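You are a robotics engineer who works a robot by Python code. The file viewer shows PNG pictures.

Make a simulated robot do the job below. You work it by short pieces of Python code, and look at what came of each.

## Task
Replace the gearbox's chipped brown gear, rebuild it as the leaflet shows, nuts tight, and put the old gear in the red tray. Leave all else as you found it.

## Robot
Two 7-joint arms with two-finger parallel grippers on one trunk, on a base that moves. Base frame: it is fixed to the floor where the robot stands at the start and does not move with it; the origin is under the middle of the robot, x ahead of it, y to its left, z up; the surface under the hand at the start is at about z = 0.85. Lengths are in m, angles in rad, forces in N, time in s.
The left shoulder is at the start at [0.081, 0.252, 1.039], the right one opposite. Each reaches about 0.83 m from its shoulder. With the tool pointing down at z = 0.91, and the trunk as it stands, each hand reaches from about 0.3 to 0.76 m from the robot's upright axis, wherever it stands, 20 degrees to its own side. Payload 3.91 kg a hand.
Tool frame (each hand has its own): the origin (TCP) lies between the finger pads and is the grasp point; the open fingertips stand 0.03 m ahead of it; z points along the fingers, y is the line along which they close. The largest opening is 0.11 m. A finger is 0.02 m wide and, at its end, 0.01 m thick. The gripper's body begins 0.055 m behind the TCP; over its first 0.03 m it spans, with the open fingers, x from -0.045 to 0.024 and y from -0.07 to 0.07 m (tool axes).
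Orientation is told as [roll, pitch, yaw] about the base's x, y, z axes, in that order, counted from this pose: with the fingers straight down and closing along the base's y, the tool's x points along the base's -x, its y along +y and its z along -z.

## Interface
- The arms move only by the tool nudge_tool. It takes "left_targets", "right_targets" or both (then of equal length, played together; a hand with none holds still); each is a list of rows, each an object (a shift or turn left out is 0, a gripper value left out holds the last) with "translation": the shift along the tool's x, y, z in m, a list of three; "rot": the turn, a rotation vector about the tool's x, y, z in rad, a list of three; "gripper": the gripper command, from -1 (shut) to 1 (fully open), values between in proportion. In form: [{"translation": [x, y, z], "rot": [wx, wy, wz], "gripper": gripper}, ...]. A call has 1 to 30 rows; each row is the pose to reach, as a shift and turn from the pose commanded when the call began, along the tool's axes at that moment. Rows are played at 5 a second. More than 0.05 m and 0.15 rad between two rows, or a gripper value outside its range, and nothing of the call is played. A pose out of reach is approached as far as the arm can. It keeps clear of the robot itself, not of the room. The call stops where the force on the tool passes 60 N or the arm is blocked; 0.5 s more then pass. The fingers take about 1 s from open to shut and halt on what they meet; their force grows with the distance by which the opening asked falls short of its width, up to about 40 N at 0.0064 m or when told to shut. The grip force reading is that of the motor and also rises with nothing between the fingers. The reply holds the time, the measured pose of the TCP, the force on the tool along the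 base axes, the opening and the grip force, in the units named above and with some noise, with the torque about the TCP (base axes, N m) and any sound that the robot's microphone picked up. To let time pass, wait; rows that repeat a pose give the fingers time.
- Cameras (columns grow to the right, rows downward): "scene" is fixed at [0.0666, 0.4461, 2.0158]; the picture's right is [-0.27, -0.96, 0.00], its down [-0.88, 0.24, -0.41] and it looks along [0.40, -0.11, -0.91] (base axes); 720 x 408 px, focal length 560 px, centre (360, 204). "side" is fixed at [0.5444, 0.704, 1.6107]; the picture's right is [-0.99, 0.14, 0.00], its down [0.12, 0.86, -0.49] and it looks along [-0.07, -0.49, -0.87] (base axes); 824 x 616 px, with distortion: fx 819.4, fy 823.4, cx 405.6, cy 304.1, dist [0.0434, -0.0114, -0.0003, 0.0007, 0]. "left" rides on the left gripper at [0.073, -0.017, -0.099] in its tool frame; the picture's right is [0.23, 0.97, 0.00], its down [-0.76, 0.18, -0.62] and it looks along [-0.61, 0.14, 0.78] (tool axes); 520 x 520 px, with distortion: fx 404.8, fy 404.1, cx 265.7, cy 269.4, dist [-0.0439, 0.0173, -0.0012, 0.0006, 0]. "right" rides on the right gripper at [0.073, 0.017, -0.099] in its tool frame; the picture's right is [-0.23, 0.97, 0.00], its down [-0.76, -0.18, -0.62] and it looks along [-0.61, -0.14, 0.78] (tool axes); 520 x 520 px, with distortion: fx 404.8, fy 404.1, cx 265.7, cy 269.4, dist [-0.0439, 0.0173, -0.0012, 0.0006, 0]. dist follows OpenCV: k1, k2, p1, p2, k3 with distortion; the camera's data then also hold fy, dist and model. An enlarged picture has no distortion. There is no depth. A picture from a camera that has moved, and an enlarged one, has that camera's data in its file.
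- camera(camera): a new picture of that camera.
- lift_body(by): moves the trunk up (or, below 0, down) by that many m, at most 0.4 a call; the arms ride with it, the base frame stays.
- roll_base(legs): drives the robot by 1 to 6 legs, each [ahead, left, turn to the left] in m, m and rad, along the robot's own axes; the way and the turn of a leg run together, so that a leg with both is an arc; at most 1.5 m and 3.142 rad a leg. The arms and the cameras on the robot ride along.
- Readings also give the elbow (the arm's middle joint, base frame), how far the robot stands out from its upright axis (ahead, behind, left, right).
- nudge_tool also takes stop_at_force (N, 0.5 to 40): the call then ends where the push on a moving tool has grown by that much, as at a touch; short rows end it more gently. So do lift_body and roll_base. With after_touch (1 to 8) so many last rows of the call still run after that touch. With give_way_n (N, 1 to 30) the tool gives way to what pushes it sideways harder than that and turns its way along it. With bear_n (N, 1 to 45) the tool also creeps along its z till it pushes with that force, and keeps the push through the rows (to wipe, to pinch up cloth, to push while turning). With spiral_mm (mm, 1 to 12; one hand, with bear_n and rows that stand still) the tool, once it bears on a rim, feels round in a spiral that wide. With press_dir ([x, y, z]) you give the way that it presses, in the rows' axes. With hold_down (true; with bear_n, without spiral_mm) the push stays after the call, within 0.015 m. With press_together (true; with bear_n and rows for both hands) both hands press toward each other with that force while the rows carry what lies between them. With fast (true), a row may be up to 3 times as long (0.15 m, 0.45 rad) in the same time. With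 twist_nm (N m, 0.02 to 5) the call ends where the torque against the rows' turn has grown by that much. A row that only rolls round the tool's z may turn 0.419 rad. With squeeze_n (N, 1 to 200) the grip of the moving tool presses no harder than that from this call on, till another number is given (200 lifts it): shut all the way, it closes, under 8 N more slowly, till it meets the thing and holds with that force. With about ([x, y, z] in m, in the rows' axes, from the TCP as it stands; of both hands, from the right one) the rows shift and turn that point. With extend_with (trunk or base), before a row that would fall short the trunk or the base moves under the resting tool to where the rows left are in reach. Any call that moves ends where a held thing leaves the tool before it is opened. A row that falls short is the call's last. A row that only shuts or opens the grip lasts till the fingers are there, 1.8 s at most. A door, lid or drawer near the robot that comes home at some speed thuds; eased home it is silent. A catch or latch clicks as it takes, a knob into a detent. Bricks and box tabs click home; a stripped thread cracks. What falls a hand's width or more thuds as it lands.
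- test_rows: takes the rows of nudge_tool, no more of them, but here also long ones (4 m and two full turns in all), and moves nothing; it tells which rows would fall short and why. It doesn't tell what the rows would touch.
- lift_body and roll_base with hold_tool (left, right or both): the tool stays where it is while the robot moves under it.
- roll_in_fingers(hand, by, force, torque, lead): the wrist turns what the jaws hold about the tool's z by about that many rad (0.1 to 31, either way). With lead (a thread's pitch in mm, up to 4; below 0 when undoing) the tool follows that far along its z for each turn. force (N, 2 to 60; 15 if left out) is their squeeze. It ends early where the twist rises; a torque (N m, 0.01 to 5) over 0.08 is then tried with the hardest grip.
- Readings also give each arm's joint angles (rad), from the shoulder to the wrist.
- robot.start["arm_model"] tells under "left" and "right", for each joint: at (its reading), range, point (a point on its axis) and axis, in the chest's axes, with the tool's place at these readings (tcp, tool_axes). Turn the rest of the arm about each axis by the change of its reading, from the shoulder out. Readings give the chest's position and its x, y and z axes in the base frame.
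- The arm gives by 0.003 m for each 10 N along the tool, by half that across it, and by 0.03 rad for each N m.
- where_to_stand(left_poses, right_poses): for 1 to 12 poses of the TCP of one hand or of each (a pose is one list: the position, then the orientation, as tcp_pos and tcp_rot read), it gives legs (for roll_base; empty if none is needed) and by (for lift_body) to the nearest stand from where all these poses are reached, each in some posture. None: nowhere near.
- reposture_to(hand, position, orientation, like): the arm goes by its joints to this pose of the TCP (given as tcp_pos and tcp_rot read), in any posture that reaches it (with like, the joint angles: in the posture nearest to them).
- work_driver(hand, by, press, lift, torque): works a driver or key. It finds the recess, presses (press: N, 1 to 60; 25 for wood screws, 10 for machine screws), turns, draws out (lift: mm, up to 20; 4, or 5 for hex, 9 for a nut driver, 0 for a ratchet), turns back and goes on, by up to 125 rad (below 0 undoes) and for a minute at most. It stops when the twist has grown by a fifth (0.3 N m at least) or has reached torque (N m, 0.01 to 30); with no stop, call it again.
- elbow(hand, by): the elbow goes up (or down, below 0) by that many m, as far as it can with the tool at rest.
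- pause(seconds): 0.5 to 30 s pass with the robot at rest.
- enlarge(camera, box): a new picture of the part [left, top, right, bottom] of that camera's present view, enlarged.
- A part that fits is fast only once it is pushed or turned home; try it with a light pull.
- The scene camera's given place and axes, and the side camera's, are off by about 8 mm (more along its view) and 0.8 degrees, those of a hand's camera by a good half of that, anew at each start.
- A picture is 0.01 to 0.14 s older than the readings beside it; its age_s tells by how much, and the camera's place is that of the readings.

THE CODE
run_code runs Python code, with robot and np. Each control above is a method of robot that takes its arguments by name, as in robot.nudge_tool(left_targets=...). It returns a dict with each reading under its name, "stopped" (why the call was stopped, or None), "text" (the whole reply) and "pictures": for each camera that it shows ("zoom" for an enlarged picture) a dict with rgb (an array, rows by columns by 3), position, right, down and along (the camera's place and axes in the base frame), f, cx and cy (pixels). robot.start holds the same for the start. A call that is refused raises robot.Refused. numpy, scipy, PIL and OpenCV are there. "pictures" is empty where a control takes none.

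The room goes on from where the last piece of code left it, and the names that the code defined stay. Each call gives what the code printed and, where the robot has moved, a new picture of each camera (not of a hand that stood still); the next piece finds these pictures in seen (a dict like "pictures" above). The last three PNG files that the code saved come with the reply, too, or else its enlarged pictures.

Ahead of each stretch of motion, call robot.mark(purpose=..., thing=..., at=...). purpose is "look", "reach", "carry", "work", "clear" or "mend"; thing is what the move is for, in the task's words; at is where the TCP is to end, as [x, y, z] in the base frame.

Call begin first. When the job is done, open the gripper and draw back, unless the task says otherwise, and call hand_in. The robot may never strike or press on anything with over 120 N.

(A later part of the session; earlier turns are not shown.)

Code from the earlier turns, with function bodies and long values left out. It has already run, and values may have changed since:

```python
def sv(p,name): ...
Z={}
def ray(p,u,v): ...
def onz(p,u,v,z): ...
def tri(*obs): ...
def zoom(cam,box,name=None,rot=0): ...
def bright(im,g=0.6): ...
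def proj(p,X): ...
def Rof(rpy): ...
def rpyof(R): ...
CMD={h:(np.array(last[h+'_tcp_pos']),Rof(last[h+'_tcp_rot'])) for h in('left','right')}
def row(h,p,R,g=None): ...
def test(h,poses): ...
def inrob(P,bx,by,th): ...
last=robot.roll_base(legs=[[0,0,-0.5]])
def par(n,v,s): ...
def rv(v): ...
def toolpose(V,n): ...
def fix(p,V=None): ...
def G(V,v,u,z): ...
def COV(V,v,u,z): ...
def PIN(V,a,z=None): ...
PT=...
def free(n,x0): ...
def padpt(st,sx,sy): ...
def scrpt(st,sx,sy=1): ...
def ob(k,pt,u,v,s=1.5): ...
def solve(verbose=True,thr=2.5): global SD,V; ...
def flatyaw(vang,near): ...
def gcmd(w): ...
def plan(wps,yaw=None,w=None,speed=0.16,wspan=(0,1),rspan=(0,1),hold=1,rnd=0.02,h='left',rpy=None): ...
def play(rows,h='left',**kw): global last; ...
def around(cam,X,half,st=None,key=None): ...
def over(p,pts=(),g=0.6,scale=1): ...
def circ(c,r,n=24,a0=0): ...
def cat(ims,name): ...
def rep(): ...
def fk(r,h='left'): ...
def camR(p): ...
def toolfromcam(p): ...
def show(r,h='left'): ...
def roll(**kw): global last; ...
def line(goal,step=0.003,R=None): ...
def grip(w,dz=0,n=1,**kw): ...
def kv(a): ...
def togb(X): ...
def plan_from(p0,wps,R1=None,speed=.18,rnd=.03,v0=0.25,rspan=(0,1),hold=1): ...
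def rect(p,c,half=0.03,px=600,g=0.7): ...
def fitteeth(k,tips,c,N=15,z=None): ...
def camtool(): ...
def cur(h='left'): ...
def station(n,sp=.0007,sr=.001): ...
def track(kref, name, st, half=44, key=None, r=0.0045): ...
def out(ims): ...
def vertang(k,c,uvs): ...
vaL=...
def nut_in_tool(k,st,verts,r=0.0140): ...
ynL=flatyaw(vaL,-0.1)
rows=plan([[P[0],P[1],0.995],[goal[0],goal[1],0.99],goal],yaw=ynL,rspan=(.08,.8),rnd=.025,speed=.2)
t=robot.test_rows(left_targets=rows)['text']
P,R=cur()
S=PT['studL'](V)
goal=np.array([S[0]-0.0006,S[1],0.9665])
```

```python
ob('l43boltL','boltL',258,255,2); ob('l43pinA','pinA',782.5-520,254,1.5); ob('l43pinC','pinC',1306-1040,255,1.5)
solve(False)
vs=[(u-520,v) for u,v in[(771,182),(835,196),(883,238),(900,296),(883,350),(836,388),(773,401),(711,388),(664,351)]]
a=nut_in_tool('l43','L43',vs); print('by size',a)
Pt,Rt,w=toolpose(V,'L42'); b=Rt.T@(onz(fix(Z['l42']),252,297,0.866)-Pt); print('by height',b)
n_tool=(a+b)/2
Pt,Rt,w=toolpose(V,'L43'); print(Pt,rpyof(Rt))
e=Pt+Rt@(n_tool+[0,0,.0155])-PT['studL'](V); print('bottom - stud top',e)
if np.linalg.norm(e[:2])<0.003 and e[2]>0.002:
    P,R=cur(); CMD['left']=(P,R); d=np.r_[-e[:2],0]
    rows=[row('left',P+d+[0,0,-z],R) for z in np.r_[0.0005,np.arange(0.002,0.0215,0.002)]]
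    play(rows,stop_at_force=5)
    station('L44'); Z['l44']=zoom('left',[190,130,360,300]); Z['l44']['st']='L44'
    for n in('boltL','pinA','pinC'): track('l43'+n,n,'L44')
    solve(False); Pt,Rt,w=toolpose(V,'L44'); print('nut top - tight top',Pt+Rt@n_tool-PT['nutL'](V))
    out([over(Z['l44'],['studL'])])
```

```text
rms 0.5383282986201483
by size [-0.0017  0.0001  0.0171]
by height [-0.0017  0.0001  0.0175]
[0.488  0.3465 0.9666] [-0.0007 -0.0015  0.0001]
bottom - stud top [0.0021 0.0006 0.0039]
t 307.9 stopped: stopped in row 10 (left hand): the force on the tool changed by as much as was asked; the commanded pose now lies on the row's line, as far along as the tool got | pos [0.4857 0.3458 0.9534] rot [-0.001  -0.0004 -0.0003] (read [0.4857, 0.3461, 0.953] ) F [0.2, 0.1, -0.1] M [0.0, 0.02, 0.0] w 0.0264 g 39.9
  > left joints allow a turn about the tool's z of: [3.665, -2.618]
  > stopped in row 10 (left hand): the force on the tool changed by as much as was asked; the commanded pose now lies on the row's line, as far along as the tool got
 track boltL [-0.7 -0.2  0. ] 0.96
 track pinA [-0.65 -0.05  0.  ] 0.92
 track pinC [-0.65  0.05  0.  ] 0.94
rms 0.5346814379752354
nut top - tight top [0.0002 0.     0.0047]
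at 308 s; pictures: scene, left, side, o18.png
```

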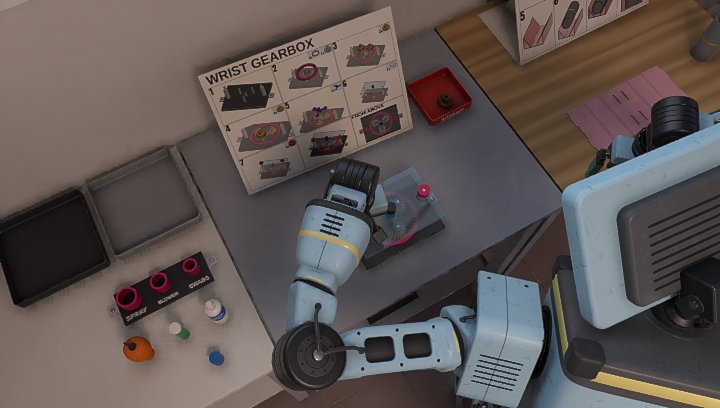

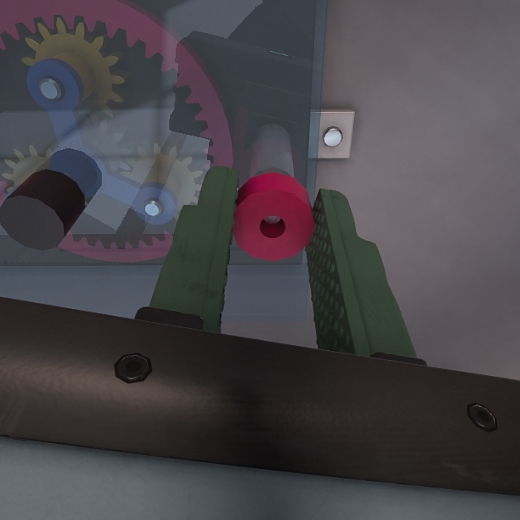

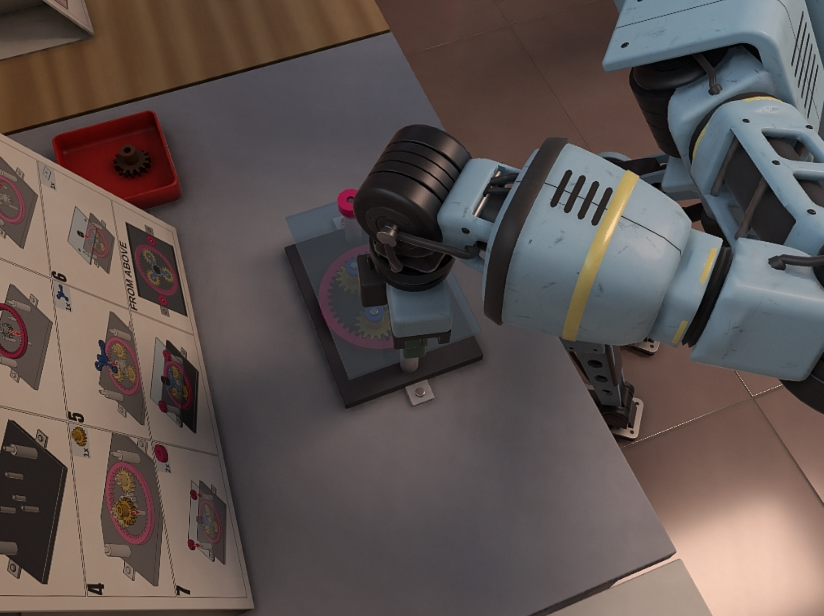

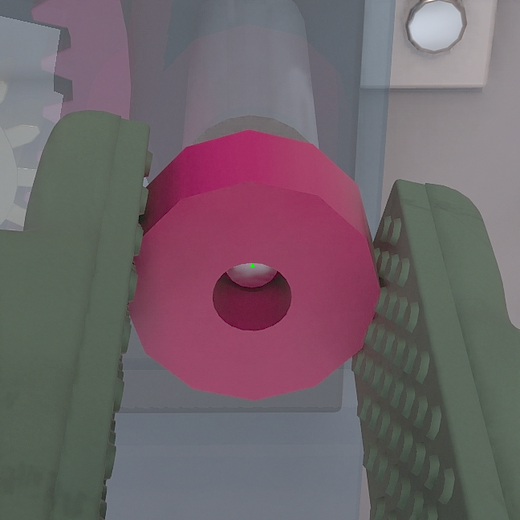

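```python
robot.mark(purpose='work',thing='left nut',at=[S[0],S[1],0.948])
A=2*np.pi/3; n=15
rows=[{'translation':[0,0,0.0003+0.0005*i/n],'rot':[0,0,A*i/n]} for i in range(1,n+1)]
play(rows,about=[float(n_tool[0]),0,0.02],twist_nm=0.4)
if not last['stopped']:
    sh=[float(n_tool[0]),0,0.0003]
    rows=[{'gripper':gcmd(0.038)},{'translation':sh,'rot':[0,0,-0.14]}]+[{'translation':sh,'rot':[0,0,-a]} for a in np.linspace(0.14,A,7)[1:]]
    play(rows)
    station('L45'); Z['l45']=zoom('left',[190,130,360,300]); Z['l45']['st']='L45'
    for n in('boltL','pinC'): track('l43'+n,n,'L45')
    solve(False); Pt,Rt,w=toolpose(V,'L45'); print('stud top in tool',Rt.T@(PT['studL'](V)-Pt))
    out([over(Z['l45'],['studL'])])
```

```text
t 311.3 stopped: None | pos [0.488  0.3472 0.9537] rot [ 0.0013 -0.0014 -2.0928] (read [0.4881, 0.3467, 0.9532] ) F [0.9, -0.1, 0.1] M [0.0, 0.03, 0.04] w 0.0264 g 39.7
  > left joints allow a turn about the tool's z of: [1.571, -4.712]
t 313.5 stopped: None | pos [0.4869 0.3462 0.9534] rot [-0.0023 -0.0066  0.0087] (read [0.488, 0.346, 0.9532] ) F [-1.0, 0.1, 1.1] M [-0.02, -0.01, 0.0] w 0.0377 g 0.0
  > left joints allow a turn about the tool's z of: [3.665, -2.618]
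 track boltL [-0.3 -0.1  0. ] 0.96
 track pinC [ 0.  -0.2  0. ] 0.95
rms 0.534625557473298
stud top in tool [-0.0005 -0.0003  0.0234]
at 314 s; pictures: scene, left, side, o19.png
```

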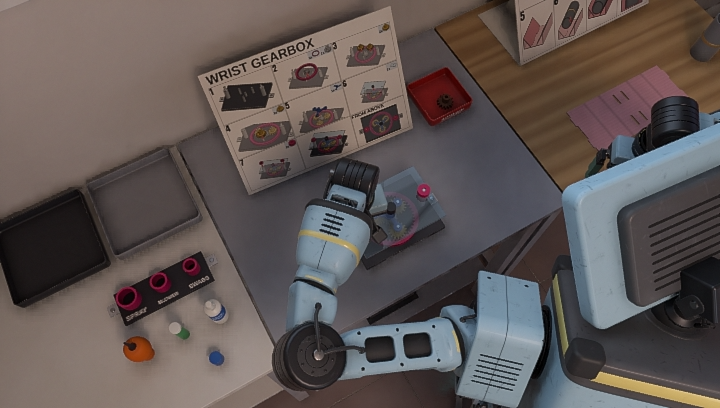

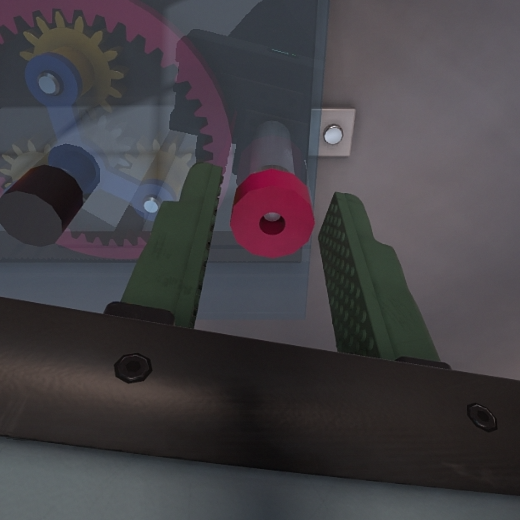

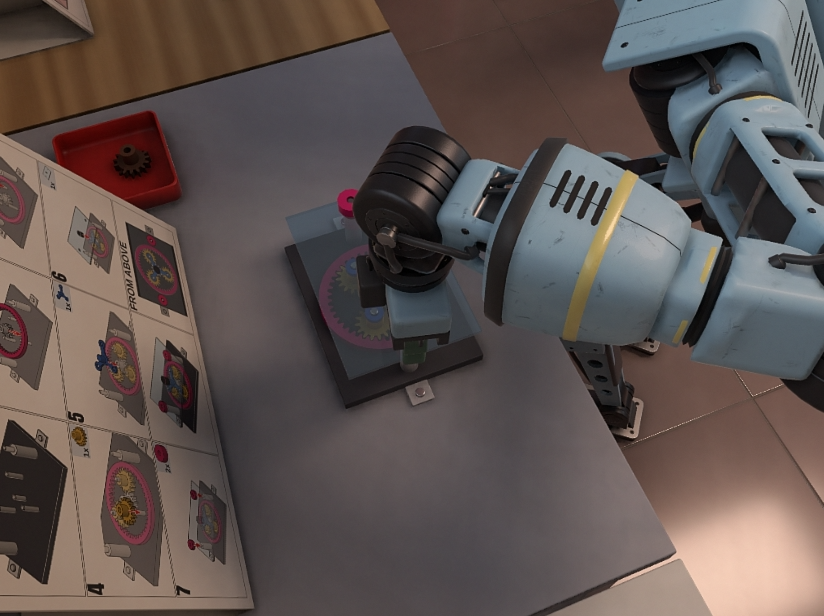

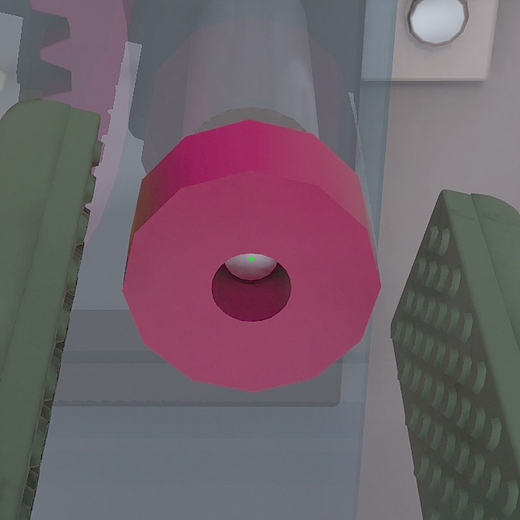

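```python
roll(by=31,force=20,torque=0.5,lead=1.15)
station('L46'); Z['l46']=zoom('left',[190,130,360,300]); Z['l46']['st']='L46'
out([over(Z['l46'],['studL','nutL']),over(Z['l9']),over(around('side',S,69,key='s46'),['nutL'])]); print(last['left_joint angles'])
```

```text
t 375.4 stopped: the twist at the wrist rose to the torque asked for | pos [0.4865 0.3457 0.948 ] rot [-0.0003 -0.0108 -0.7479] (read [0.487, 0.3451, 0.9482] ) F [0.5, 0.2, -0.3] M [0.04, 0.0, 0.02] w 0.0409 g 0.1
  > fingers rolled: 23.597
  > strokes: 11
  > stopped: the twist at the wrist rose to the torque asked for
[1.274, 2.339, -0.829, 2.171, 2.068, -1.264, -0.265]
at 375 s; pictures: scene, left, side, o20.png
```

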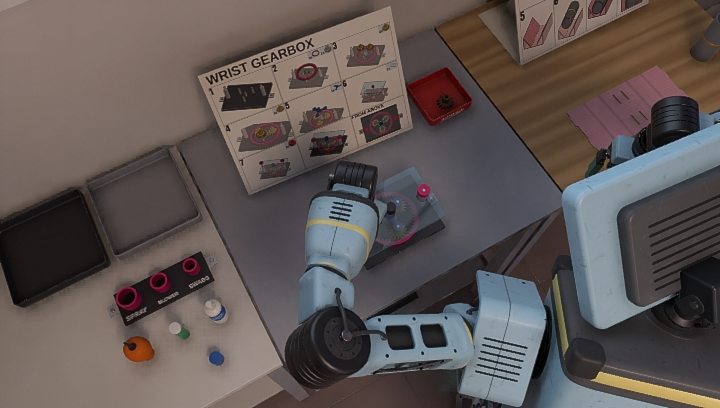

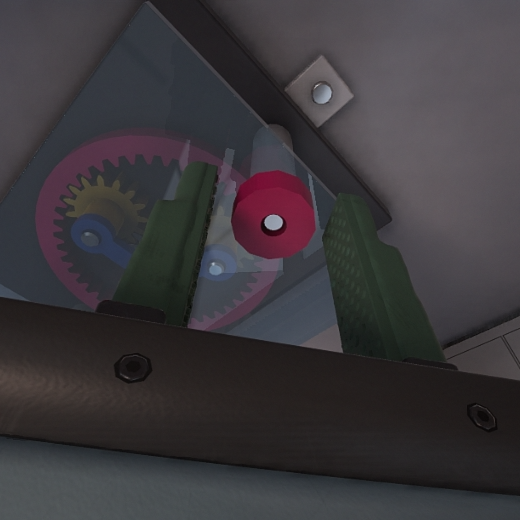

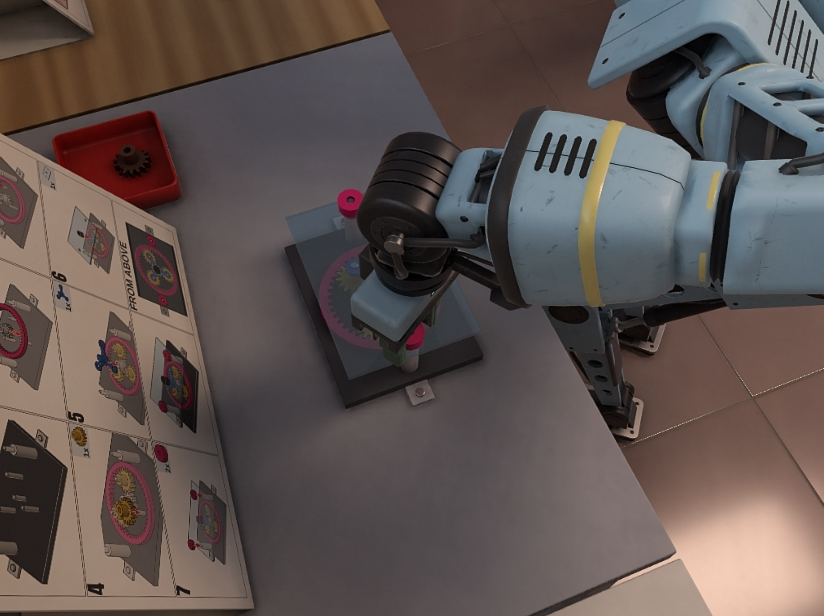

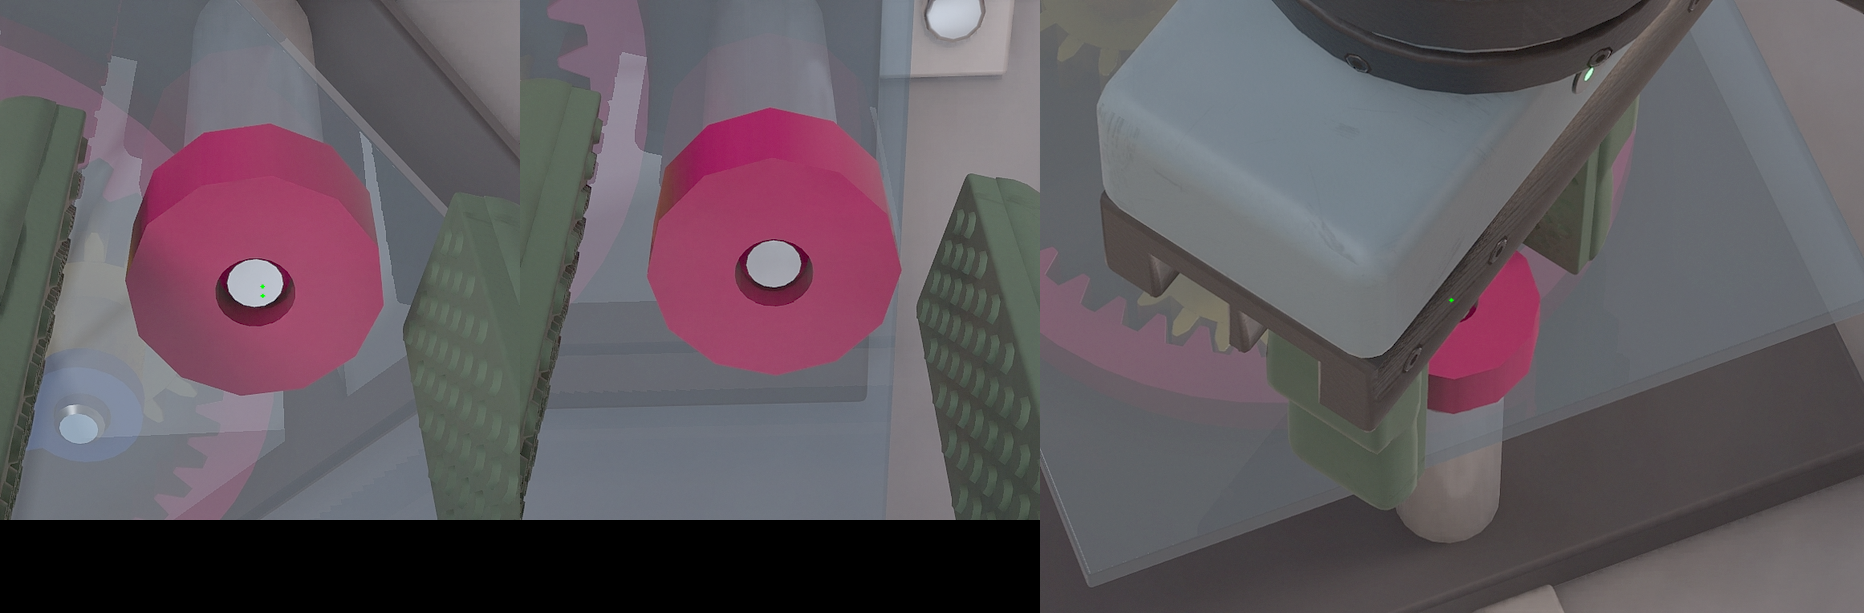

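```python
P,R=cur(); goal=[0.42,0.45,1.06]
rows=plan([[P[0],P[1],1.02],goal],yaw=-0.2,rspan=(.25,1),w=0.11,wspan=(.2,.9),rnd=.03,speed=.18)
t=robot.test_rows(left_targets=rows)['text']; print(t)
if 'every row' in t:
    robot.mark(purpose='clear',thing='gearbox',at=goal)
    play(rows)
out([over(zoom('side',[270,170,500,420])),over(Z['si2'])])
out([over(zoom('scene',[300,160,490,275])),over(Z['sc'])])
out([over(zoom('scene',[380,50,540,140])),over(Z['tray'])])
```

```text
every row is in reach
t 377.8 stopped: None | pos [0.4193 0.4496 1.0595] rot [ 0.0015 -0.0015 -0.1961] (read [0.4192, 0.45, 1.0591] ) F [0.1, 0.2, 0.2] M [0.0, -0.01, 0.0] w 0.1102 g 0.1
  > left joints allow a turn about the tool's z of: [2.967, -2.967]
at 378 s; pictures: scene, left, side, o21.png, o22.png, o23.png
```

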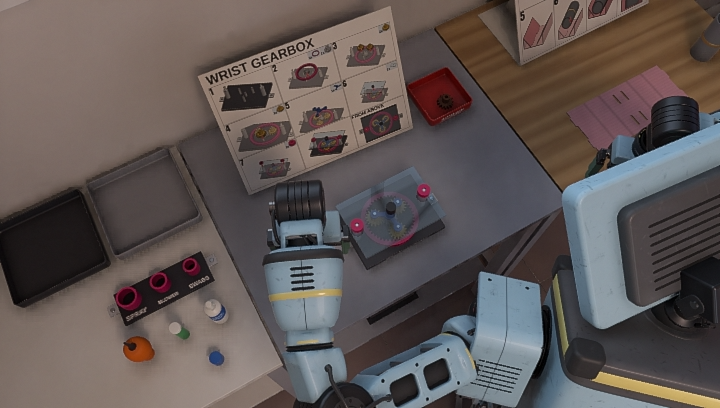

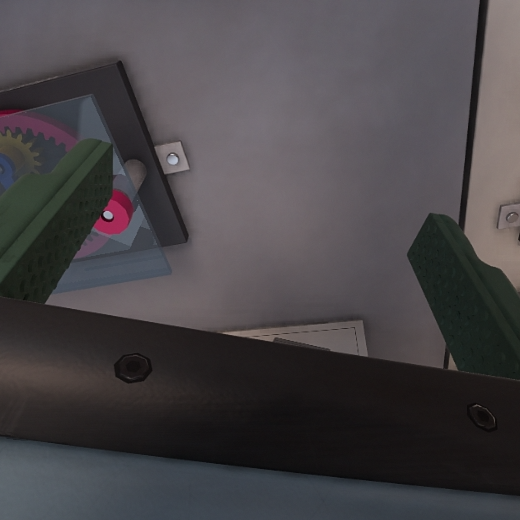

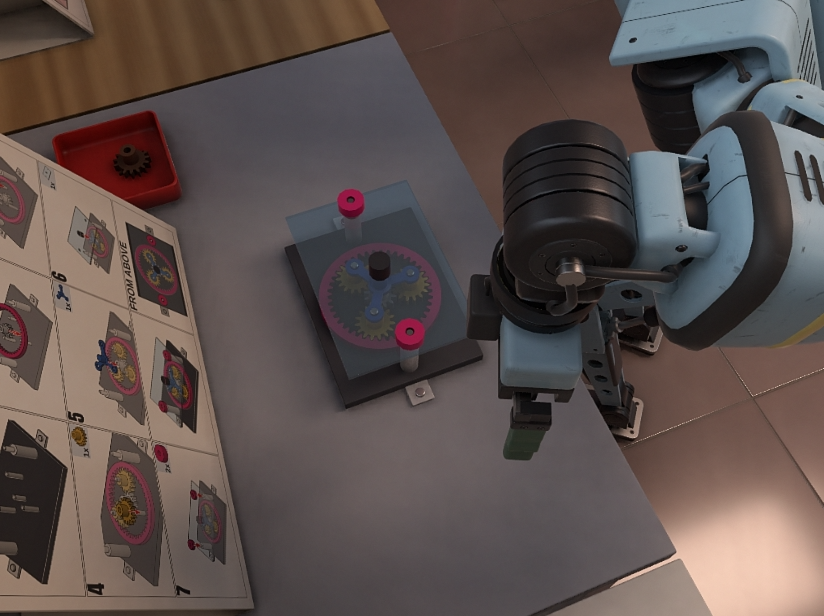

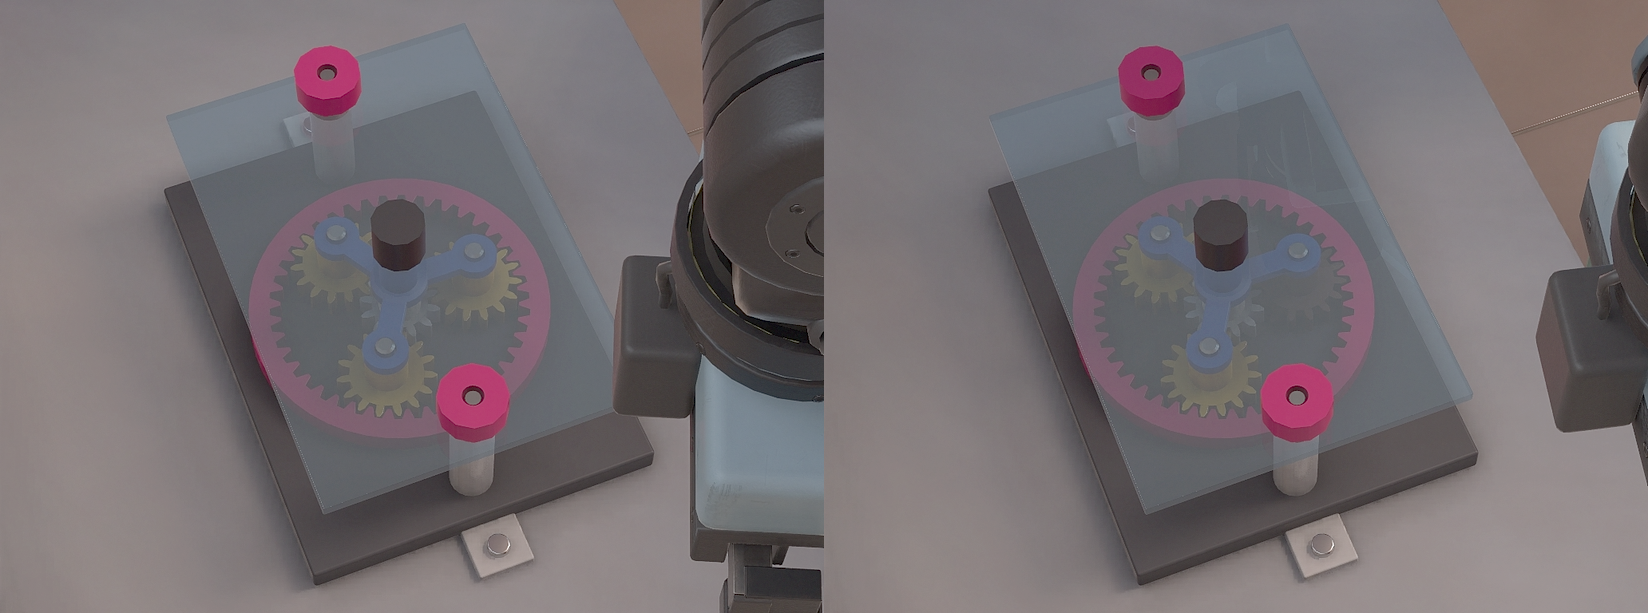

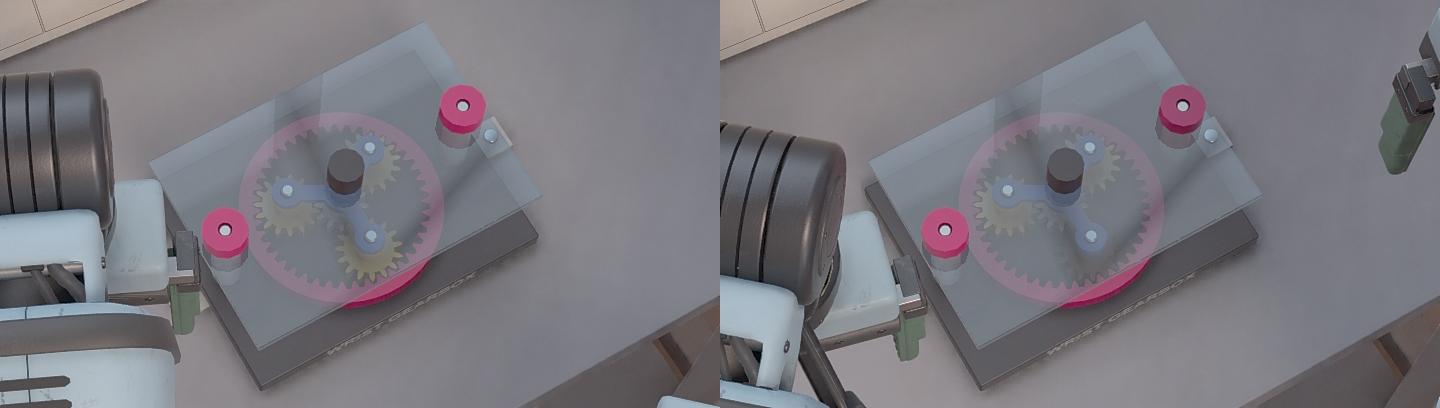

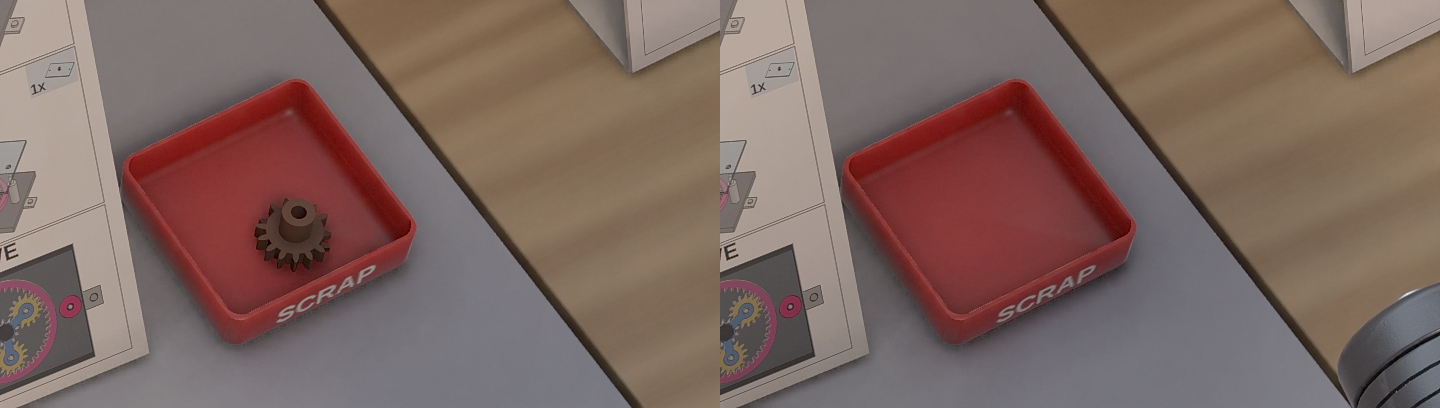

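Request:
hand_in()

```text
Handed in.
```

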